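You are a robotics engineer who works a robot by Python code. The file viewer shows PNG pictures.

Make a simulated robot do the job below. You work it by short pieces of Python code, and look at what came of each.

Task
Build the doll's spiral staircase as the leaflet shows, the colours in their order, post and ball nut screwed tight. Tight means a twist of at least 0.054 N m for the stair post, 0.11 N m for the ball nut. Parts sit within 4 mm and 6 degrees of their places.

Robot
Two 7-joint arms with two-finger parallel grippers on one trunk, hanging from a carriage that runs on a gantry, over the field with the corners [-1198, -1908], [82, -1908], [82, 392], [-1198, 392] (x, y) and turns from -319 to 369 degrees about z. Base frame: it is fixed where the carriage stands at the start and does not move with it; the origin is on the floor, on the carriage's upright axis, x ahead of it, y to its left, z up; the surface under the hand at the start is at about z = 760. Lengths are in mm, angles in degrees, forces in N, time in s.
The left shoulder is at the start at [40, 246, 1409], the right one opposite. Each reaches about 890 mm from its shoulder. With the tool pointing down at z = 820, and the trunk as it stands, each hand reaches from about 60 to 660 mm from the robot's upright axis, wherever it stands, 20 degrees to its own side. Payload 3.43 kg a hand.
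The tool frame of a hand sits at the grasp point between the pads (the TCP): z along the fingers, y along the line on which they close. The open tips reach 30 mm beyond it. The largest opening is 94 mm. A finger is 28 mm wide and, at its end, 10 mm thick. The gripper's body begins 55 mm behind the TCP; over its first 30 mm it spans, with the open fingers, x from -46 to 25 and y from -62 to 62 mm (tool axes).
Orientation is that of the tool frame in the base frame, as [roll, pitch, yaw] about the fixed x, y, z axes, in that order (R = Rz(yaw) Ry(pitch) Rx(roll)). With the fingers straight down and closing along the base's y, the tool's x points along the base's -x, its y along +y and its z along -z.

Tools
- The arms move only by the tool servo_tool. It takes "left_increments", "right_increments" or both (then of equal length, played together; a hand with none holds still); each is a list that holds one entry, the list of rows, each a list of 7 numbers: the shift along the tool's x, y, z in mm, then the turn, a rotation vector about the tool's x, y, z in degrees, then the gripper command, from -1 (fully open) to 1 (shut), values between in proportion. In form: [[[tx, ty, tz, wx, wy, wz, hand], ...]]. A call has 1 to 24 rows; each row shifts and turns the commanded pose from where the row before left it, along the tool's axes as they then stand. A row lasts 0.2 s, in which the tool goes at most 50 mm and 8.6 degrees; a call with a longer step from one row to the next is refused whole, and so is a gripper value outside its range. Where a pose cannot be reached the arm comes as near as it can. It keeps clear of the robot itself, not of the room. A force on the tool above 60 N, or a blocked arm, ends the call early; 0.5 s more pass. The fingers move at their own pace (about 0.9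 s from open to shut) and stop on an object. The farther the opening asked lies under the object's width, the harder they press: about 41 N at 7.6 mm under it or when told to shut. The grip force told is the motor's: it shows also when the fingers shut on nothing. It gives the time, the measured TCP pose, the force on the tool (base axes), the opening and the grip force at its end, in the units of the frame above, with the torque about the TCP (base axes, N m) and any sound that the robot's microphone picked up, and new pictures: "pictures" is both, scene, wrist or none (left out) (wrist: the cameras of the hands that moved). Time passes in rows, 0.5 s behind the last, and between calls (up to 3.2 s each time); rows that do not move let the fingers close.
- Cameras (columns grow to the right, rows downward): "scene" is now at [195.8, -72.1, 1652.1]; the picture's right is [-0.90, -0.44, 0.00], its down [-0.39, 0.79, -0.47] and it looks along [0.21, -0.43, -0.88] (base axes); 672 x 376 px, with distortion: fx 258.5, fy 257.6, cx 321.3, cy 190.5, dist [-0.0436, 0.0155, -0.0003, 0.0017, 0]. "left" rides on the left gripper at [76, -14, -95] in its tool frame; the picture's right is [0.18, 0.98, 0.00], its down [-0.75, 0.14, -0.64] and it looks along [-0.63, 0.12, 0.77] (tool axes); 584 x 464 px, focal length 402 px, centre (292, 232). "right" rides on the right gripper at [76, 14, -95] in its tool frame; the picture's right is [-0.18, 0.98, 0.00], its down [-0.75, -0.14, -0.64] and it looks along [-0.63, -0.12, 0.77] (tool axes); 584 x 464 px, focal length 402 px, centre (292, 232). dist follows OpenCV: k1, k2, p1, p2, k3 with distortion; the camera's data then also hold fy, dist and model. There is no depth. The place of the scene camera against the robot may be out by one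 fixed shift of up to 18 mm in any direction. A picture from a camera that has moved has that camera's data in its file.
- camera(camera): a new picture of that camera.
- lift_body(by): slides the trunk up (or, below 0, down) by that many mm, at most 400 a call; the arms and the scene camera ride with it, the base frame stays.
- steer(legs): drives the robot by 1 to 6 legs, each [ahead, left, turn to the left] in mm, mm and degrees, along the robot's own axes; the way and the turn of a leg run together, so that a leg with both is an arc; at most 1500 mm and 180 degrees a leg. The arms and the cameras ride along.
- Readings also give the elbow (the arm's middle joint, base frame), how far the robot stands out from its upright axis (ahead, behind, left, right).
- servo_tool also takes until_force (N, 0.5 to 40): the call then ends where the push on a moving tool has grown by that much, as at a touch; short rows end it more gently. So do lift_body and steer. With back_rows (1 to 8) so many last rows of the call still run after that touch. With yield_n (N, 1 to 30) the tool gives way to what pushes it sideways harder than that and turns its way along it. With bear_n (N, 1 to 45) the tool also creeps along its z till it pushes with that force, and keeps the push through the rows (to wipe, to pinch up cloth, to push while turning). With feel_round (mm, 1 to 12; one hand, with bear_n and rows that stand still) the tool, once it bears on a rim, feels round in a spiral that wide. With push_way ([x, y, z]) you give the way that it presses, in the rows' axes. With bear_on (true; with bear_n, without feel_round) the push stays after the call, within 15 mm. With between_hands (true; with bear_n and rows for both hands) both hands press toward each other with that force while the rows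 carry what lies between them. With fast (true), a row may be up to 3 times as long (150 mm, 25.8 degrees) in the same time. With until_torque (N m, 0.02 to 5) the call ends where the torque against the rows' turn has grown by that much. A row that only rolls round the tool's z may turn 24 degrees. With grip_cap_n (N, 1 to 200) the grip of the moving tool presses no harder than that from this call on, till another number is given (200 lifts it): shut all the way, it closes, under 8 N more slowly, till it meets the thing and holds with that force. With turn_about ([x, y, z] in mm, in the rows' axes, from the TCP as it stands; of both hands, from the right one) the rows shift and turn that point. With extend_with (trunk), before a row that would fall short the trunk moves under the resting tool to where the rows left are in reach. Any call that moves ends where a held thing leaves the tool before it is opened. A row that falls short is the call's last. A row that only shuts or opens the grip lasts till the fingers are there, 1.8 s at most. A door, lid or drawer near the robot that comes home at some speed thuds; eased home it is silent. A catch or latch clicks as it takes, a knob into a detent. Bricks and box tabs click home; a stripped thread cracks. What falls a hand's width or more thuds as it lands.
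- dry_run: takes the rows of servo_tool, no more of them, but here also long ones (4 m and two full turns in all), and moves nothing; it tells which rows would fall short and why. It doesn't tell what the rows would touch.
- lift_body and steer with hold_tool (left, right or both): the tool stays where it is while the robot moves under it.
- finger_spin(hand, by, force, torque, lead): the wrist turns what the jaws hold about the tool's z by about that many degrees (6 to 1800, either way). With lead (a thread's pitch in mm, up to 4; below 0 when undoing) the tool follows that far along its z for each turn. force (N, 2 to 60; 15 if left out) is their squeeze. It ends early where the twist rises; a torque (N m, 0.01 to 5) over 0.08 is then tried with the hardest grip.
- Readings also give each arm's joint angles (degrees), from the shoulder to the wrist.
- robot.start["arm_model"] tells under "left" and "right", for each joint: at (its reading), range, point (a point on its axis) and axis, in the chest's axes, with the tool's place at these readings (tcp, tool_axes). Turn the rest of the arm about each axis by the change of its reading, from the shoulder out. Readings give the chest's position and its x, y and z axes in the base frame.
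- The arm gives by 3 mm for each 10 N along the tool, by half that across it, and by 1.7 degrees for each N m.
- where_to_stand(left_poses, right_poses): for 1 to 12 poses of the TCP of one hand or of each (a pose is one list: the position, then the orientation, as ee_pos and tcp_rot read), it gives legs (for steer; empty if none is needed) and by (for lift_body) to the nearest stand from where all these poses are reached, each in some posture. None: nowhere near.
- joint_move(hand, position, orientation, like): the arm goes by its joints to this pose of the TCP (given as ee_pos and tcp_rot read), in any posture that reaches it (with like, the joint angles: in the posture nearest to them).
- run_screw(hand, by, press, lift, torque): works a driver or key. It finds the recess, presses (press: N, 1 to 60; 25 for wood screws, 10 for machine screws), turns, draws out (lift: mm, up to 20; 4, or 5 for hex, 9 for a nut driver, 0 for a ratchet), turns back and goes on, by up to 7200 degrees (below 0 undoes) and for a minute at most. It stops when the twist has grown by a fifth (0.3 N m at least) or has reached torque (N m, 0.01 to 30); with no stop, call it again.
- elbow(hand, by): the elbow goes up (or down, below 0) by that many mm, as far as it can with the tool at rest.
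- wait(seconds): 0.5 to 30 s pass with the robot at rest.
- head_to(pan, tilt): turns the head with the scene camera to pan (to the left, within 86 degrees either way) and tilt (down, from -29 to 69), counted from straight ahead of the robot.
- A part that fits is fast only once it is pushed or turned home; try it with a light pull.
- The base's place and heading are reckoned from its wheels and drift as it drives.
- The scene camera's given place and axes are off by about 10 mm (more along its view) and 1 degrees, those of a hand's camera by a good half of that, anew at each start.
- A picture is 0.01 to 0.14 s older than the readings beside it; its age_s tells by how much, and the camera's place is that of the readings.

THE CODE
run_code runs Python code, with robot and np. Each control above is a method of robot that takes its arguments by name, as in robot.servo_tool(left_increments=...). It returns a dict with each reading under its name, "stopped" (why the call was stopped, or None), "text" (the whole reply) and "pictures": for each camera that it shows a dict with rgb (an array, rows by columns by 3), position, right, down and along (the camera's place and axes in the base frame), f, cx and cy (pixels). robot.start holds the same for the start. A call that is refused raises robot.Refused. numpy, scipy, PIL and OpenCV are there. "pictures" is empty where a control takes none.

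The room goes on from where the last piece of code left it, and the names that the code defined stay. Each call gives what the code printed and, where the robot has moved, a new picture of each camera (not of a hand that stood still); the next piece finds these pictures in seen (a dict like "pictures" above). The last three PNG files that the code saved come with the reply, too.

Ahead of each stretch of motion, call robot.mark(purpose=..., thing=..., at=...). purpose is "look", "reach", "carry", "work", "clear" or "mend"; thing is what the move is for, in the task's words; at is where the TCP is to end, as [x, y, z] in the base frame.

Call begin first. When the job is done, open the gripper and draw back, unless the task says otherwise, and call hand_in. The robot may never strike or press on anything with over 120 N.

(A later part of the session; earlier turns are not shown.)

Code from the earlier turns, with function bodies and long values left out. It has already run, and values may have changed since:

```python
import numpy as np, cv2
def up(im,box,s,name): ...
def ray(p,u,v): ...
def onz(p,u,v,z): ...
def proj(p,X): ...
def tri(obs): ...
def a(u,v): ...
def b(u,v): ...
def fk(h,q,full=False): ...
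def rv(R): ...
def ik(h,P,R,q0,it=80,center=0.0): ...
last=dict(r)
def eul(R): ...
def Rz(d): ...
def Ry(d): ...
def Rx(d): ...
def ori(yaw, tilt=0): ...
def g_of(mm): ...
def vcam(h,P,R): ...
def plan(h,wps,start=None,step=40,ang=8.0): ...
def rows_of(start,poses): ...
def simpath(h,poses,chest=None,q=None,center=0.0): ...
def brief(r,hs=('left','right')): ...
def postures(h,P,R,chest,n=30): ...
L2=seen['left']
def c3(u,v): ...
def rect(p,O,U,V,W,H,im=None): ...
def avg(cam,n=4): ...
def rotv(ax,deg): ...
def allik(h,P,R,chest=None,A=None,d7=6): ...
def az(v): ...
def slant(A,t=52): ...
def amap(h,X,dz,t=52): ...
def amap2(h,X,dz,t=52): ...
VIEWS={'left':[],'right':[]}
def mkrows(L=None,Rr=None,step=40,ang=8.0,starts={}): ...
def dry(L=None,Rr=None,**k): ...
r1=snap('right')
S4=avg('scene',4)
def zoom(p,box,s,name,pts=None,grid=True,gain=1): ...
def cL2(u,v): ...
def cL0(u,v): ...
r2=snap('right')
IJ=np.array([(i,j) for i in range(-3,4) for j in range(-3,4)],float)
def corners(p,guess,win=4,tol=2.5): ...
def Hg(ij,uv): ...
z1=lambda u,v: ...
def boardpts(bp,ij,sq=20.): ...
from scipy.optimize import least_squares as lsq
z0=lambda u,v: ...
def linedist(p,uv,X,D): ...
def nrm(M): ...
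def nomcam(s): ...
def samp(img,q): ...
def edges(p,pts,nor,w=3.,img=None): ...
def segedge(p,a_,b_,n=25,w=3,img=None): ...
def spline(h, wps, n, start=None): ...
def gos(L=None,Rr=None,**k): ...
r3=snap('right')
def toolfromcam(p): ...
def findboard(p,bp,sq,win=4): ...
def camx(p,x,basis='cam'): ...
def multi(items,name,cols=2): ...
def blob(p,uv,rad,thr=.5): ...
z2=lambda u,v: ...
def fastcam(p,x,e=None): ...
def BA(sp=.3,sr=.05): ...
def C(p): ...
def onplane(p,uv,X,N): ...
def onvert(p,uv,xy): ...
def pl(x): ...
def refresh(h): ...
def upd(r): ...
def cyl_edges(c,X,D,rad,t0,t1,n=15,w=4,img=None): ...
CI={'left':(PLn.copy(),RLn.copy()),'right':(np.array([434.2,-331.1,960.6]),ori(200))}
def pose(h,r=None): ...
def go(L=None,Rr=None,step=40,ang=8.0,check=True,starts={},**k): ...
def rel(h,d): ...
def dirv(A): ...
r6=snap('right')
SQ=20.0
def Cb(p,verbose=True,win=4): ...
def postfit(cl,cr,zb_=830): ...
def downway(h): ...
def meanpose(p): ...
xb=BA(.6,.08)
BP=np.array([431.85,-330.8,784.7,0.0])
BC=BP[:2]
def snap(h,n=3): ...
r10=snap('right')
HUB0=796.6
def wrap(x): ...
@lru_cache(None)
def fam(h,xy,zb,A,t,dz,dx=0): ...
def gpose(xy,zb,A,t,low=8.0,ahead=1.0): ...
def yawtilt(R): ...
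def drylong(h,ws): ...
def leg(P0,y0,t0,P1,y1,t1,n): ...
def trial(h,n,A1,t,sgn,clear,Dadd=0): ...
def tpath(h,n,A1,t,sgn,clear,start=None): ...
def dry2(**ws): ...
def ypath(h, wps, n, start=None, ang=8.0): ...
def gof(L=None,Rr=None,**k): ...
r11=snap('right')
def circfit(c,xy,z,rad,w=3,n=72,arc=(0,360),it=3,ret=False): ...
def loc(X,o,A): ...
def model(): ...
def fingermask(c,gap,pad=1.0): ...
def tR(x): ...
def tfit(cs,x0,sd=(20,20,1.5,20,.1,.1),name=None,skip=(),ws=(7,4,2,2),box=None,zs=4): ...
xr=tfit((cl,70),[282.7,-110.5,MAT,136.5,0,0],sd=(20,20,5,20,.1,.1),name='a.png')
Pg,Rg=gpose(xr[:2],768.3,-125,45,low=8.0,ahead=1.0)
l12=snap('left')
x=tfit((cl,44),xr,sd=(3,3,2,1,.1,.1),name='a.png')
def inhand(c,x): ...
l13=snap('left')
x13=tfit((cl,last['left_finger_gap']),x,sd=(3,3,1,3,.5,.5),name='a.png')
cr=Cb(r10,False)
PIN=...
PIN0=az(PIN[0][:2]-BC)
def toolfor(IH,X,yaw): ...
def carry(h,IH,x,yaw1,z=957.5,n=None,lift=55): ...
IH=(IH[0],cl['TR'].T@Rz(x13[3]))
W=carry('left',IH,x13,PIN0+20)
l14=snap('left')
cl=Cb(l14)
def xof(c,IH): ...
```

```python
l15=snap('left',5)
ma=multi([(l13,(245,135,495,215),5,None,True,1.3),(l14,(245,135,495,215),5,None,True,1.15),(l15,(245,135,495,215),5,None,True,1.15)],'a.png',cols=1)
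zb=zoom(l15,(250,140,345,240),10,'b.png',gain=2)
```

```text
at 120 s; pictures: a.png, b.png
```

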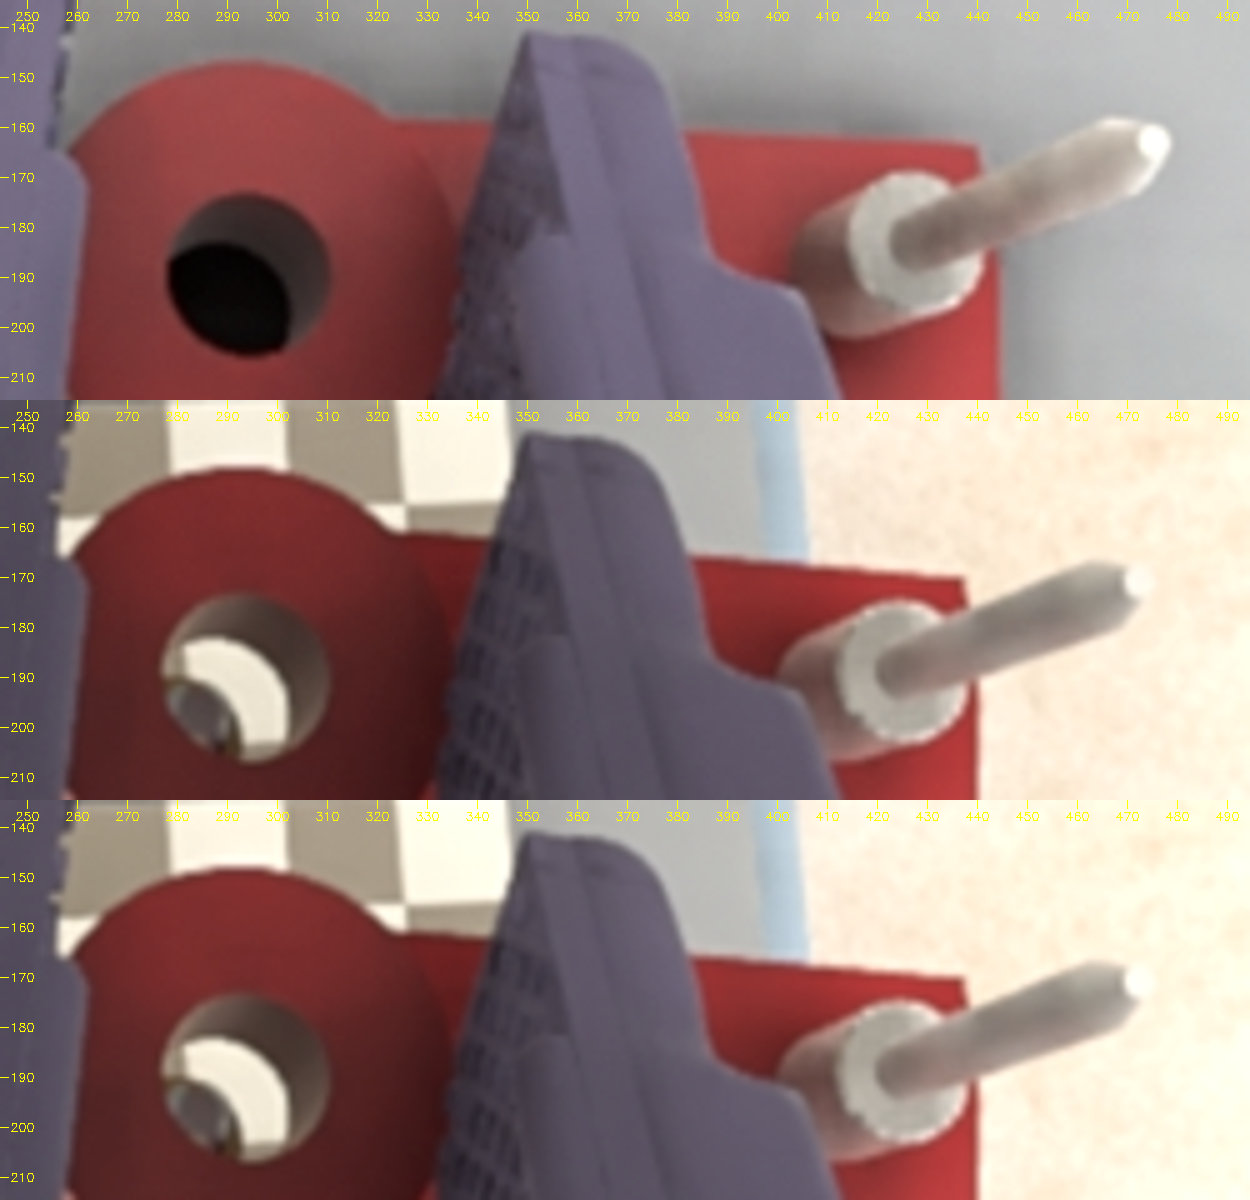

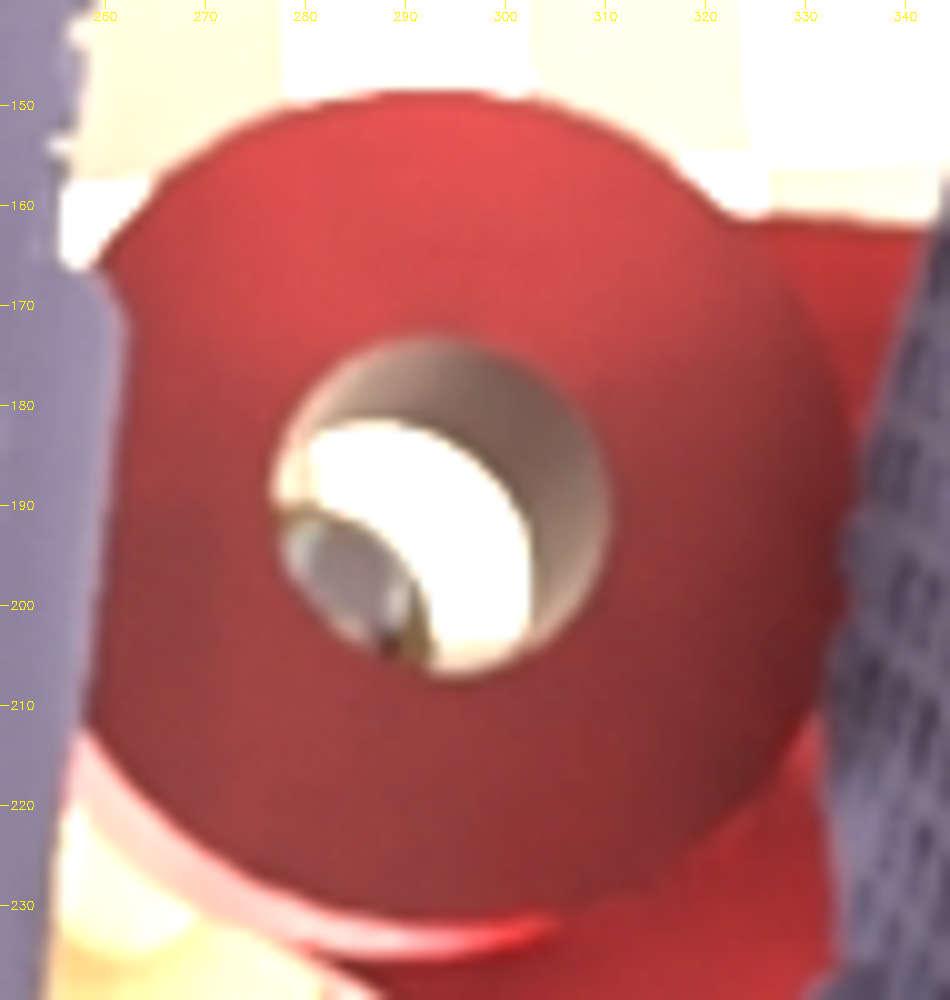

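```python
c13=C(l13);x13l=np.r_[x13[:4],0,0]
pairs=[((248,276),(248,678),17.6),((218,316),(218,712),0),((915,242),(902,672),17.5),((1153,144),(1138,583),49),((977,146),(966,577),5),((853,276),(842,700),5)]
Pm=np.array([tR(x13l).T@(onz(c13,*ma(*a_),x13[2]+z)-x13[:3]) for a_,b_,z in pairs]);print(Pm, 52*dirv(20))
uv=np.array([ma(*b_) for a_,b_,z in pairs]);x0=xof(cl,IH)
s=lsq(lambda x:np.r_[(proj(cl,Pm@tR(x).T+x[:3])-uv).ravel()/.3,(x-x0)/np.array([1,1,.7,5,5,5])],x0);print(x0,s.x,s.fun)
x14=s.x
print('stud',onz(cl,*zb(340,580),952),'post top',circfit(cl,onz(cl,*zb(305,630),933),933,6,w=2,arc=(-95,-15),it=1))
zoom(l15,(250,140,345,240),10,'b.png',np.vstack([proj(cl,[np.r_[BC,z]+rr*dirv(a_) for a_ in range(0,360,15)]) for z,rr in ((933,6),(951,3),(HUB0,18))]),gain=2)
```

```text
[[-0.11 -0.13 17.6 ]
 [-0.13 -0.22  0.  ]
 [48.65 17.76 17.5 ]
 [48.67 17.52 49.  ]
 [57.16 31.62  5.  ]
 [49.41 17.63  5.  ]] [48.86 17.79  0.  ]
[ 430.68 -331.85  957.8  -110.26   -0.13    0.26] [ 431.17 -332.    955.47 -112.44    0.61   -0.17] [ 0.13 -1.07 -1.5   1.56  0.66 -1.64  0.52  0.65  0.82  0.36 -0.78  0.18  0.5  -0.15 -3.34 -0.44  0.15 -0.09]
stud [ 431.61 -330.48  952.  ] post top [ 432.33 -331.3     5.85]
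at 120 s; pictures: b.png
```

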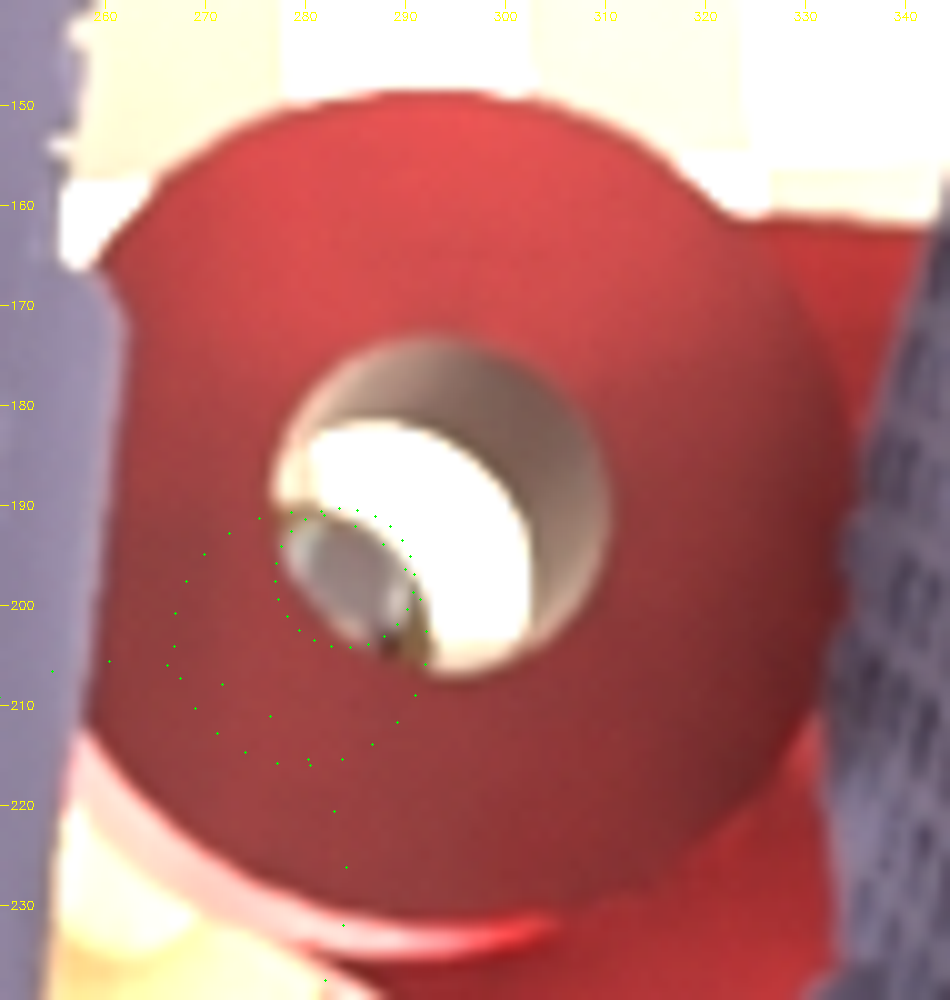

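```python
def corr(h,x,X,yaw,ktilt=1.0,c=None):
    # commanded pose that takes the held part from its measured pose x to (X,yaw,level)
    dR=tR(np.r_[X,yaw,x[4]*(1-ktilt),x[5]*(1-ktilt)])@tR(x).T
    TPm=c['TP'] if c is not None else CI[h][0]
    return CI[h][0]+(np.array(X,float)+dR@(TPm-x[:3])-TPm),dR@CI[h][1]
P1,R1=corr('left',x14,np.r_[BC,941],PIN0+20,c=cl)
r=go(L=[(P1+[0,0,10],R1,1,1),(P1,R1,1,2)])
l16=snap('left',4);cl=Cb(l16)
IH2=(Cb(l14,False)['TR'].T@(x14[:3]-Cb(l14,False)['TP']),Cb(l14,False)['TR'].T@tR(x14));print(xof(cl,IH2))
ma=multi([(l15,(245,135,495,215),5,None,True,1.15),(l16,(245,135,495,215),5,None,True,1.15)],'a.png',cols=1)
zb=zoom(l16,(250,140,345,240),10,'b.png',np.vstack([proj(cl,[np.r_[BC,z]+rr*dirv(a_) for a_ in range(0,360,15)]) for z,rr in ((933,6),(951,3))]),gain=2)
```

```text
t 121.3 stopped: None chest [70.0, -296.2, 1409.8]
  left [420.5, -327.7, 982.4] [178.6, -44.9, -9.1] F [-0.2, -0.2, -0.4] T [0.03, 0.0, 0.01] gap 30.6 gf 41.1 q [55.0, 12.2, -125.7, 111.4, 66.4, -86.8, -128.5] elb [373.2, -0.7, 1203.1]
  >> left joints allow a turn about the tool's z of: [160.0, -310.0]
  true left [ 421.85 -327.37  981.66] err [ 1.3  -0.41  0.28] [-0.1   0.08 -0.53]
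left 4 corners; pose corr [-1.4   0.41  0.3   0.03  0.06  0.06] rms 0.05
[ 432.09 -330.04  941.61 -110.24    0.1    -0.06]
at 121 s; pictures: scene, left, a.png, b.png
```

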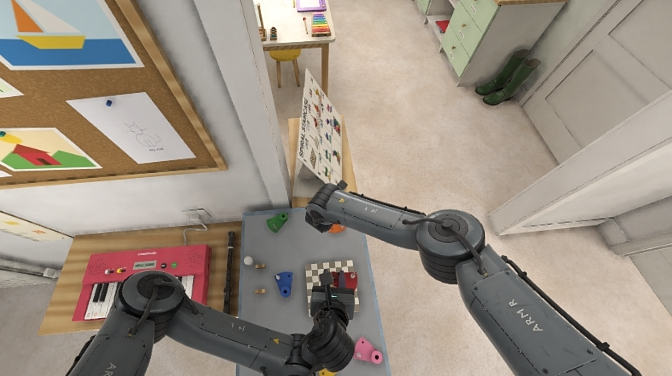

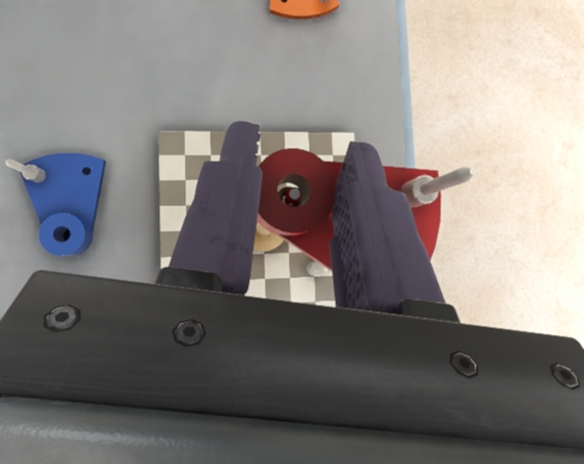

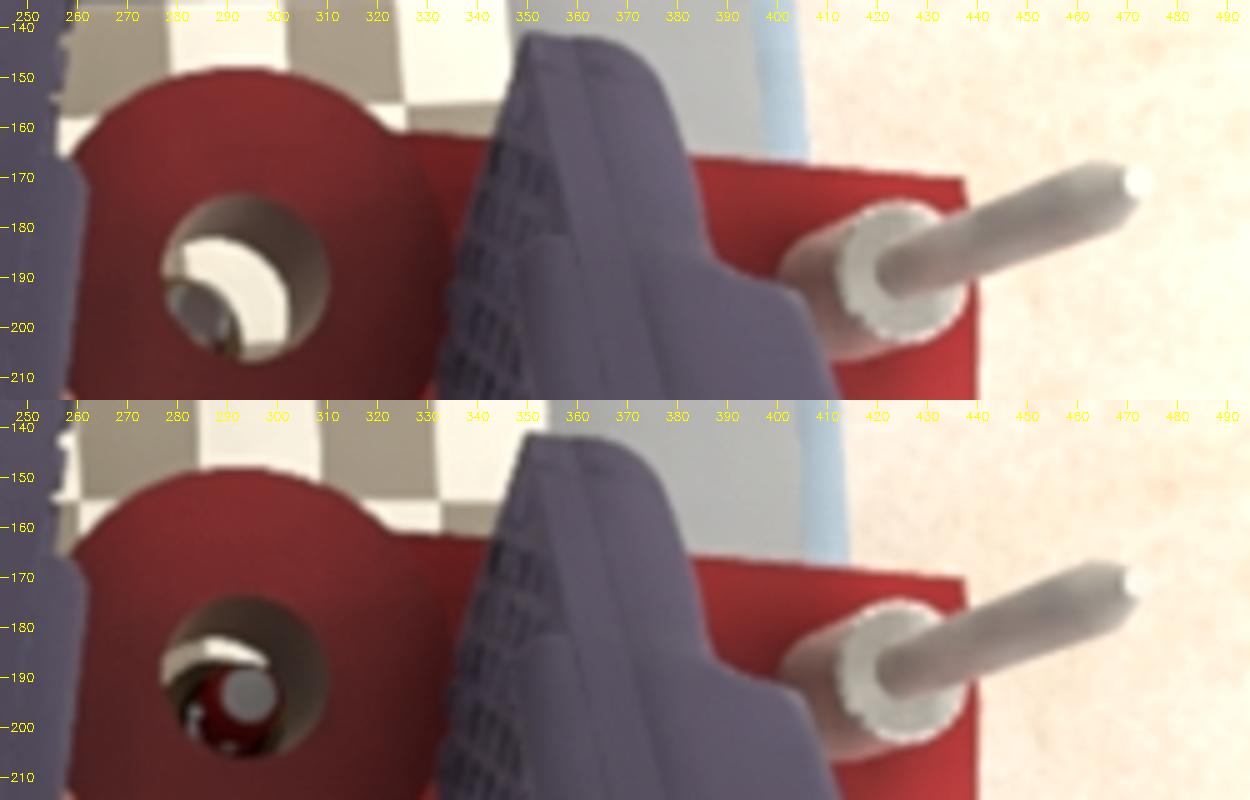

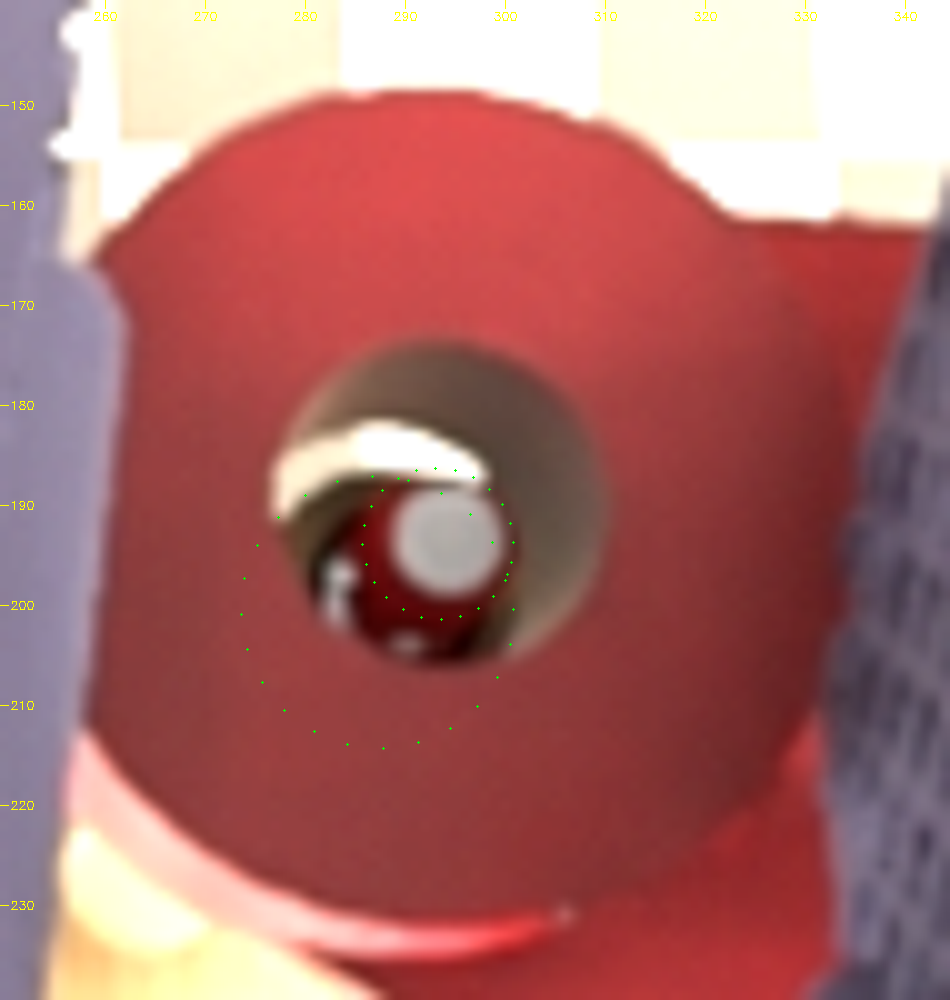

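```python
x=xof(cl,IH2);S_=onz(cl,*zb(447,541),952);print(S_)
P1,R1=corr('left',x,np.r_[x[:2]+(S_[:2]-x[:2])*.8,922],PIN0+20,ktilt=0,c=cl)
r=go(L=[(P1+[0,0,17],R1,1,1),(P1,R1,1,6)],until_force=5)
l17=snap('left',4);cl=Cb(l17);print(xof(cl,IH2))
ma=multi([(l16,(245,135,495,215),5,None,True,1.15),(l17,(245,135,495,215),5,None,True,1.15)],'a.png',cols=1)
```

```text
[ 431.76 -331.01  952.  ]
t 123.0 stopped: None chest [70.2, -296.0, 1409.9]
  left [419.2, -329.1, 962.8] [178.8, -45.0, -8.6] F [0.7, 1.2, 0.1] T [0.03, -0.01, 0.07] gap 30.6 gf 40.4 q [51.6, 12.2, -124.4, 108.0, 64.9, -84.3, -128.1] elb [359.6, -2.0, 1185.7]
  >> left joints allow a turn about the tool's z of: [180.0, -320.0]
  true left [ 420.99 -329.13  963.54] err [ 0.71 -1.35  1.77] [ 0.02  0.   -0.25]
left 5 corners; pose corr [-0.93  0.03  0.27  0.01  0.03  0.03] rms 0.08
[ 431.6  -331.82  922.74 -109.69    0.2    -0.19]
at 123 s; pictures: scene, left, a.png
```

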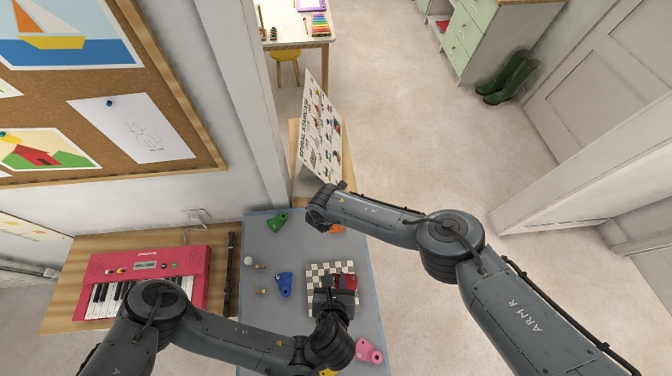

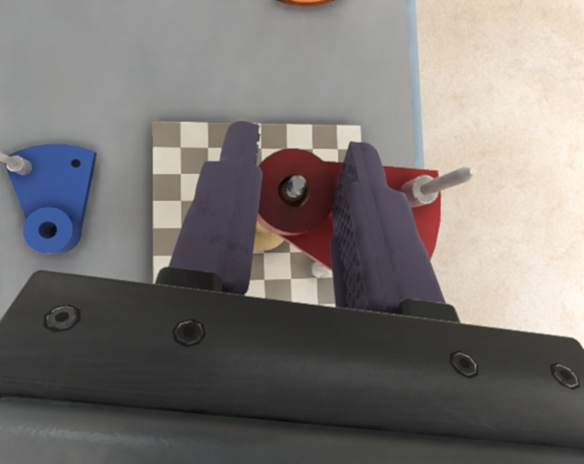

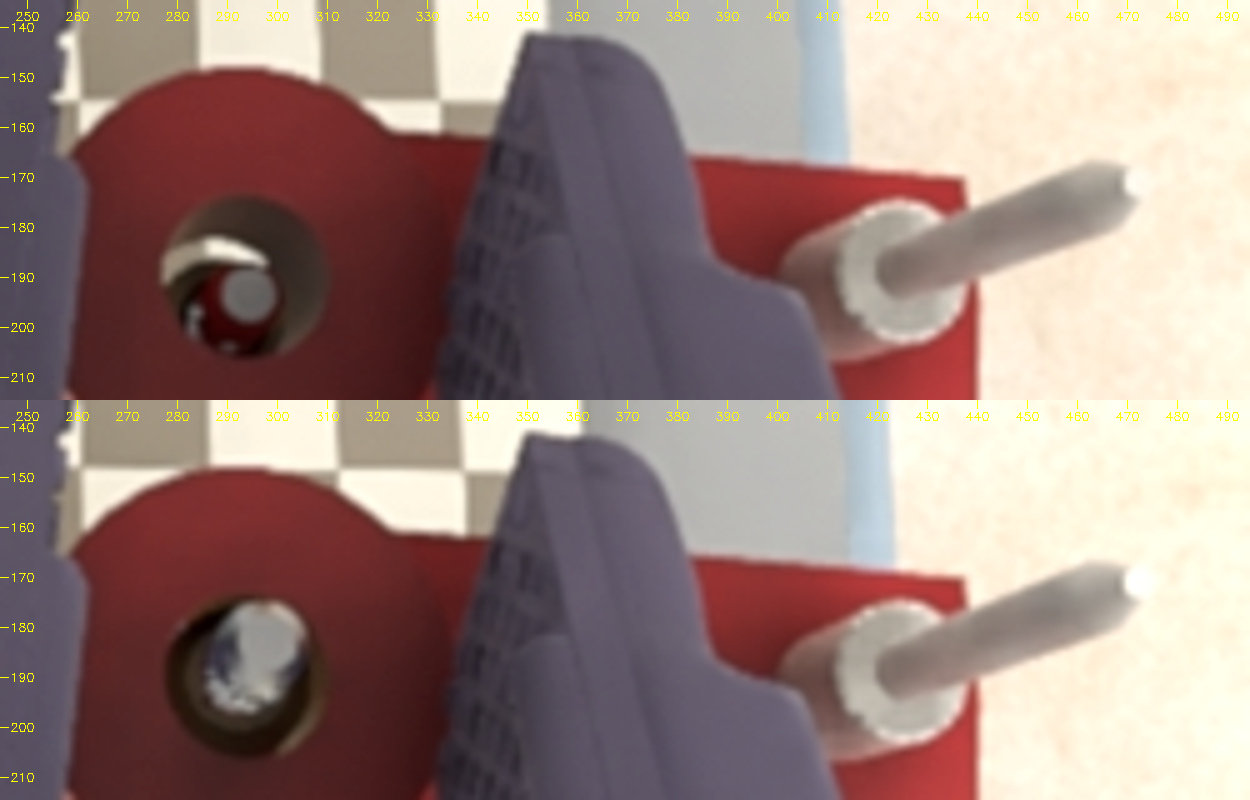

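```python
robot.mark(purpose="carry",thing="red tread",at=[420,-328,837])
r=go(L=[(rel('left',(.2,.6,-8)),None,1,1),(rel('left',(.2,.6,-89)),None,1,6)],until_force=8)
l18=snap('left',4);cl=Cb(l18);print(xof(cl,IH2))
ma=multi([(l17,(245,135,495,215),5,None,True,1.15),(l18,(245,135,495,215),5,None,True,1.15)],'a.png',cols=1)
```

```text
t 127.1 stopped: None chest [70.1, -296.3, 1409.8]
  left [420.4, -327.6, 873.6] [178.6, -45.0, -8.5] F [0.6, -0.4, -0.7] T [-0.03, 0.0, -0.02] gap 30.6 gf 40.3 q [36.9, 14.9, -115.0, 93.8, 50.8, -68.8, -122.3] elb [296.8, 10.0, 1131.8]
  >> left joints allow a turn about the tool's z of: [190.0, -250.0]
  true left [ 420.56 -328.18  874.09] err [ 0.08 -1.    1.32] [-0.14  0.01 -0.33]
left 12 corners; pose corr [-1.9   2.   -0.59  0.09  0.07 -0.01] rms 0.06
[ 430.97 -328.69  832.55 -109.79    0.13   -0.14]
at 127 s; pictures: scene, left, a.png
```

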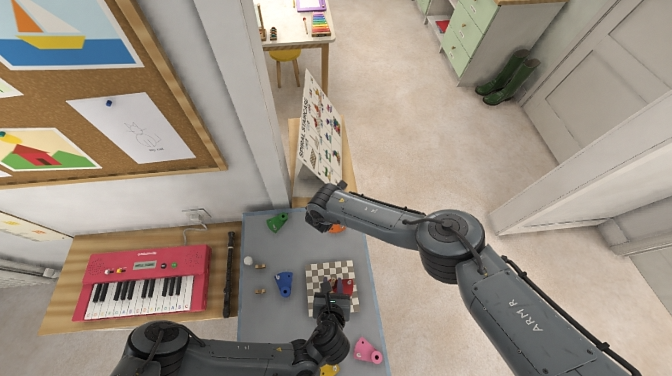

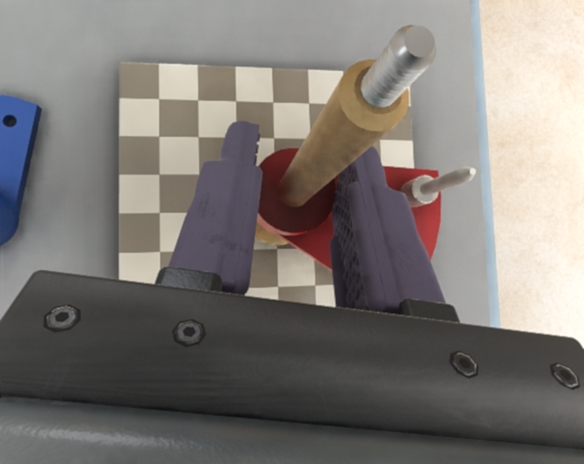

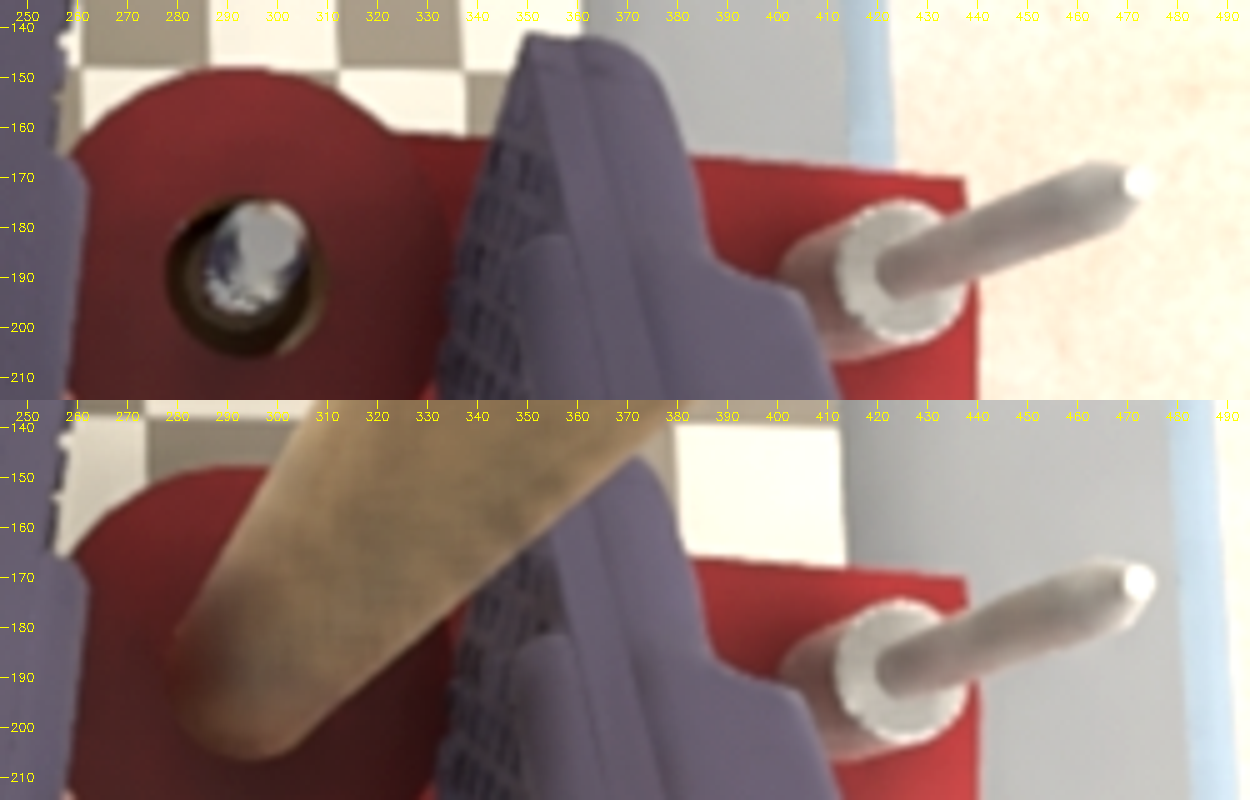

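```python
print(onz(cl,420,42.5,952),onz(C(l18),420,42.5,952),xof(C(l18),IH2))
c=l18['c'];print(c[:,:2].tolist())
for extra in (0,1):
    s=lsq(lambda e:np.r_[(proj(fastcam(l18,xb[:6],e),boardpts(BP,c[:,:2],SQ))-c[:,2:]).ravel()/.1,extra*(proj(fastcam(l18,xb[:6],e),np.r_[BC,952])[0]-(420,42.5))/2,e/np.array([10]*3+[5]*3)],np.zeros(6));print(s.x,s.fun.std(),xof(fastcam(l18,xb[:6],s.x),IH2))
za=zoom(l18,(110,10,490,320),3,'a.png',np.vstack([proj(cl,[np.r_[BC,z]+rr*dirv(a_) for a_ in range(0,360,10)]) for z,rr in ((933,6),(952,2.2),(850,6),(HUB0,18))]+[c[:,2:]]))
```

```text
[ 430.9  -328.93  952.  ] [ 433.06 -331.12  952.  ] [ 432.92 -330.75  833.16 -109.78    0.04   -0.21]
[[-2.0, -1.0], [-2.0, 0.0], [0.0, 3.0], [1.0, 3.0], [2.0, 0.0], [2.0, 2.0], [2.0, 3.0], [3.0, -1.0], [3.0, 0.0], [3.0, 1.0], [3.0, 2.0], [3.0, 3.0]]
[-1.86  1.82 -0.59  0.2   0.1   0.  ] 0.476043375701464 [ 430.99 -328.8   832.54 -109.78    0.24   -0.11]
[-1.6   1.32 -0.49  0.49  0.26  0.03] 0.887534674662296 [ 431.13 -329.08  832.59 -109.75    0.53    0.06]
at 127 s; pictures: a.png
```

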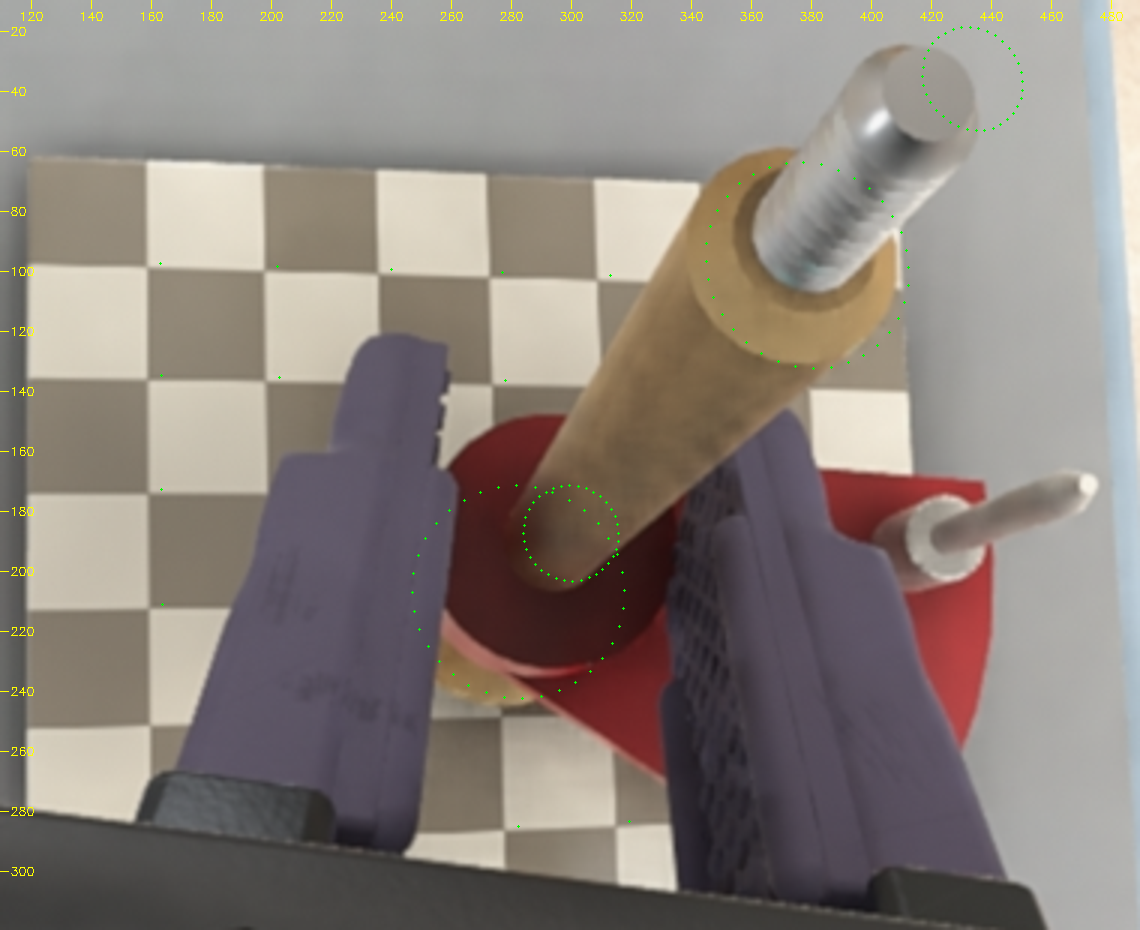

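```python
_corners=corners
def corners(p,guess,win=4,tol=2.5):
    c=_corners(p,guess,win,tol)
    if not len(c): return c
    g=cv2.cvtColor(p['rgb'],cv2.COLOR_RGB2GRAY).astype(np.float32);a_=np.radians(np.arange(0,180,15));U=np.c_[np.cos(a_),np.sin(a_)]*2.5
    A=samp(g,c[:,None,2:]+U);B=samp(g,c[:,None,2:]-U)
    ok=(np.ptp(A+B,axis=1)/2>20)&(np.abs(A-B).mean(1)<.15*np.ptp(A+B,axis=1)/2)
    return c[ok]
def findboard(p,bp,sq,win=4):
    d={}
    for du in (0,-3,3,-6,6):
        for dv in (0,-3,3,-6,6):
            for c in corners(p,proj(p,boardpts(bp,IJ,sq))+[du,dv],win=win,tol=4): d.setdefault((c[0],c[1]),c)
    c=np.array(list(d.values()))
    if len(c)>=3:
        e=proj(p,boardpts(bp,c[:,:2],sq))-c[:,2:];c=c[np.linalg.norm(e-np.median(e,0),axis=1)<3.5]
    return c
for h in VIEWS:
    for p in VIEWS[h]:
        if 'c' in p:
            old=p['c'];p['c']=findboard(C(p),BP,SQ,3 if p is r1 else 4);Cb(p)
cl=Cb(l18);print(xof(cl,IH2))
```

```text
left 13 corners; pose corr [-0.33  0.65  0.28  0.01 -0.11 -0.06] rms 0.1
left 9 corners; pose corr [ 0.2   0.33 -0.68 -0.01  0.05 -0.02] rms 0.07
left 9 corners; pose corr [ 0.15  0.35 -0.68 -0.    0.05 -0.03] rms 0.08
left 9 corners; pose corr [ 0.11  0.39 -0.69 -0.04  0.01 -0.03] rms 0.05
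left 9 corners; pose corr [-0.33  0.46 -0.26 -0.09  0.02 -0.01] rms 0.08
left 4 corners; pose corr [-0.82 -0.56  0.5  -0.02  0.03 -0.  ] rms 0.13
left 4 corners; pose corr [-1.4   0.41  0.3   0.03  0.06  0.06] rms 0.05
left 5 corners; pose corr [-0.93  0.03  0.27  0.01  0.03  0.03] rms 0.08
left 10 corners; pose corr [-1.26 -0.21  0.03 -0.04  0.02  0.05] rms 0.06
right 20 corners; pose corr [ 0.5  -0.05  0.68 -0.01 -0.02 -0.01] rms 0.14
right 37 corners; pose corr [ 0.43  0.06  0.76  0.05  0.03 -0.06] rms 0.06
right 20 corners; pose corr [ 0.85  0.43  0.69 -0.01 -0.03 -0.03] rms 0.12
right 9 corners; pose corr [ 0.34 -1.31  0.1  -0.04  0.02  0.04] rms 0.1
right 11 corners; pose corr [-0.44 -0.83 -0.38 -0.04  0.01  0.06] rms 0.1
right 12 corners; pose corr [-0.38 -0.22  0.19 -0.   -0.01 -0.01] rms 0.1
right 10 corners; pose corr [ 0.06  0.09 -0.48  0.11 -0.07  0.06] rms 0.11
right 11 corners; pose corr [-0.3   0.7  -0.64  0.1  -0.05  0.04] rms 0.09
right 9 corners; pose corr [0.02 0.16 0.21 0.02 0.01 0.04] rms 0.08
right 9 corners; pose corr [-1.09 -0.62 -1.16 -0.06  0.03 -0.02] rms 0.07
right 12 corners; pose corr [ 0.25  0.09 -0.18 -0.01 -0.09  0.02] rms 0.08
right 13 corners; pose corr [-0.54  0.81  0.41 -0.02  0.   -0.06] rms 0.1
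right 12 corners; pose corr [-1.43  0.67  0.19  0.03  0.01 -0.06] rms 0.13
right 10 corners; pose corr [-1.04 -0.19  0.3   0.01  0.02 -0.06] rms 0.05
left 10 corners; pose corr [-1.26 -0.21  0.03 -0.04  0.02  0.05] rms 0.06
[ 431.65 -330.98  833.19 -109.73    0.     -0.19]
at 127 s; pictures: none, as the robot has not moved
```

```python
P1,R1=corr('left',xof(cl,IH2),np.r_[BC,795],PIN0+20,ktilt=0,c=cl)
r=go(L=[(P1+[0,0,34],R1,1,1),(P1+[0,0,26],R1,1,3),(P1+[0,0,6],R1,1,4),(P1,R1,1,4)],until_force=6)
l19=snap('left',4);cl=Cb(l19);print(xof(cl,IH2))
ma=multi([(l18,(245,135,495,215),5,None,True,1.15),(l19,(245,135,495,215),5,None,True,1.15)],'a.png',cols=1)
```

```text
t 130.2 stopped: stopped in row 12 (left hand): the force on the tool changed by as much as was asked; the commanded pose now lies on the row's line, as far along as the tool got chest [70.0, -296.2, 1409.8]
  left [420.5, -327.3, 835.8] [178.6, -45.0, -9.0] F [-0.7, -0.5, 1.8] T [-0.04, -0.02, -0.02] gap 30.3 gf 41.0 q [33.1, 14.2, -112.7, 87.0, 45.5, -63.0, -118.4] elb [279.8, 7.9, 1121.1]
  >> left joints allow a turn about the tool's z of: [180.0, -230.0]
  >> stopped in row 12 (left hand): the force on the tool changed by as much as was asked; the commanded pose now lies on the row's line, as far along as the tool got
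  true left [ 420.99 -327.88  836.65] err [ 0.3  -0.94  2.07] [-0.05  0.06 -0.54]
left 10 corners; pose corr [-1.2  -0.14  0.94 -0.09  0.01  0.02] rms 0.08
[ 431.95 -330.73  796.48 -110.25   -0.     -0.18]
at 130 s; pictures: scene, left, a.png
```

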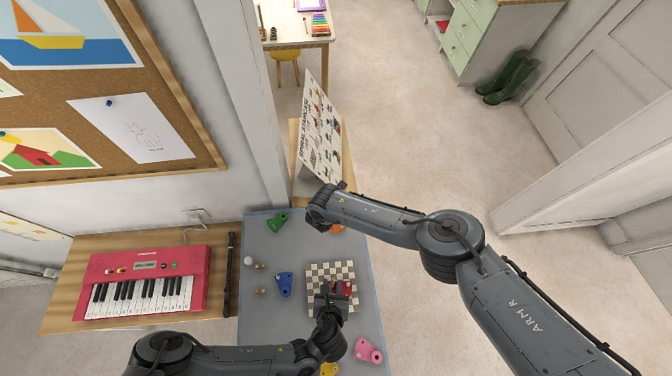

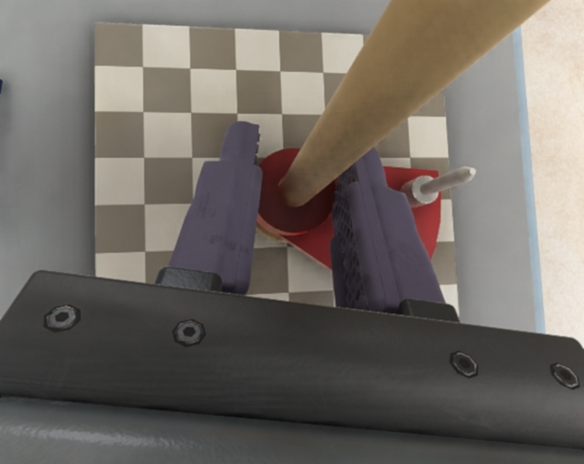

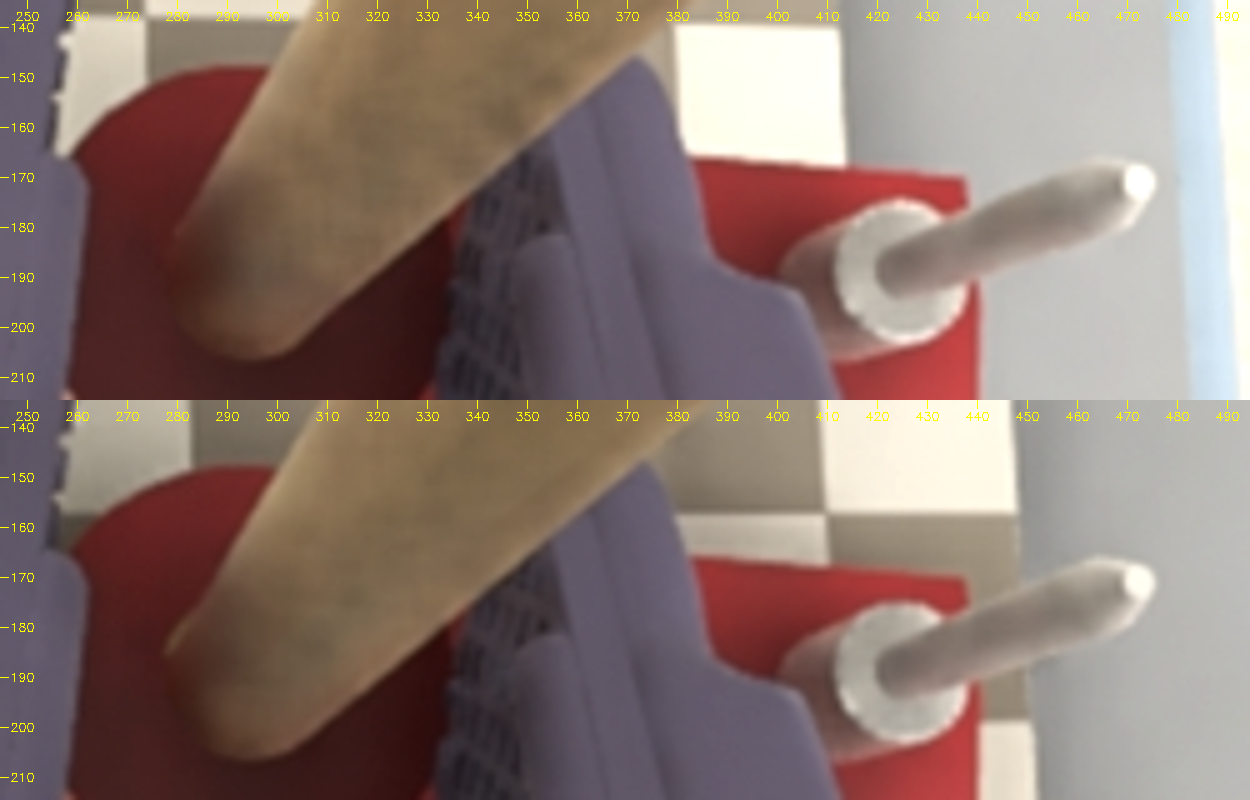

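```python
za=zoom(L2,(330,80,570,300),5,'a.png',gain=1.2)
c=C(L2)
for uv in ((370,168),(440,178),(527,191),(526,181),(170,130),(375,205)): print(uv,onz(c,*uv,762))
print(onz(C(r11),407,8,762),onz(C(r11),197,175,762),onz(C(r11),414,47,768.7))
zb=zoom(S4,(230,150,330,250),10,'b.png',proj(S4,[[695.7,-184,786],[684.6,-367.9,786],[738,-215,762],[738,-215,900],[738,-215,1000]]))
```

```text
(370, 168) [ 741.62 -214.41  762.  ]
(440, 178) [ 738.76 -133.27  762.  ]
(527, 191) [735.78 -27.92 762.  ]
(526, 181) [723.65 -36.62 762.  ]
(170, 130) [ 738.37 -431.57  762.  ]
(375, 205) [ 788.91 -192.72  762.  ]
[ 736.45 -473.    762.  ] [ 735.63 -322.96  762.  ] [ 715.95 -461.41  768.7 ]
at 130 s; pictures: a.png, b.png
```

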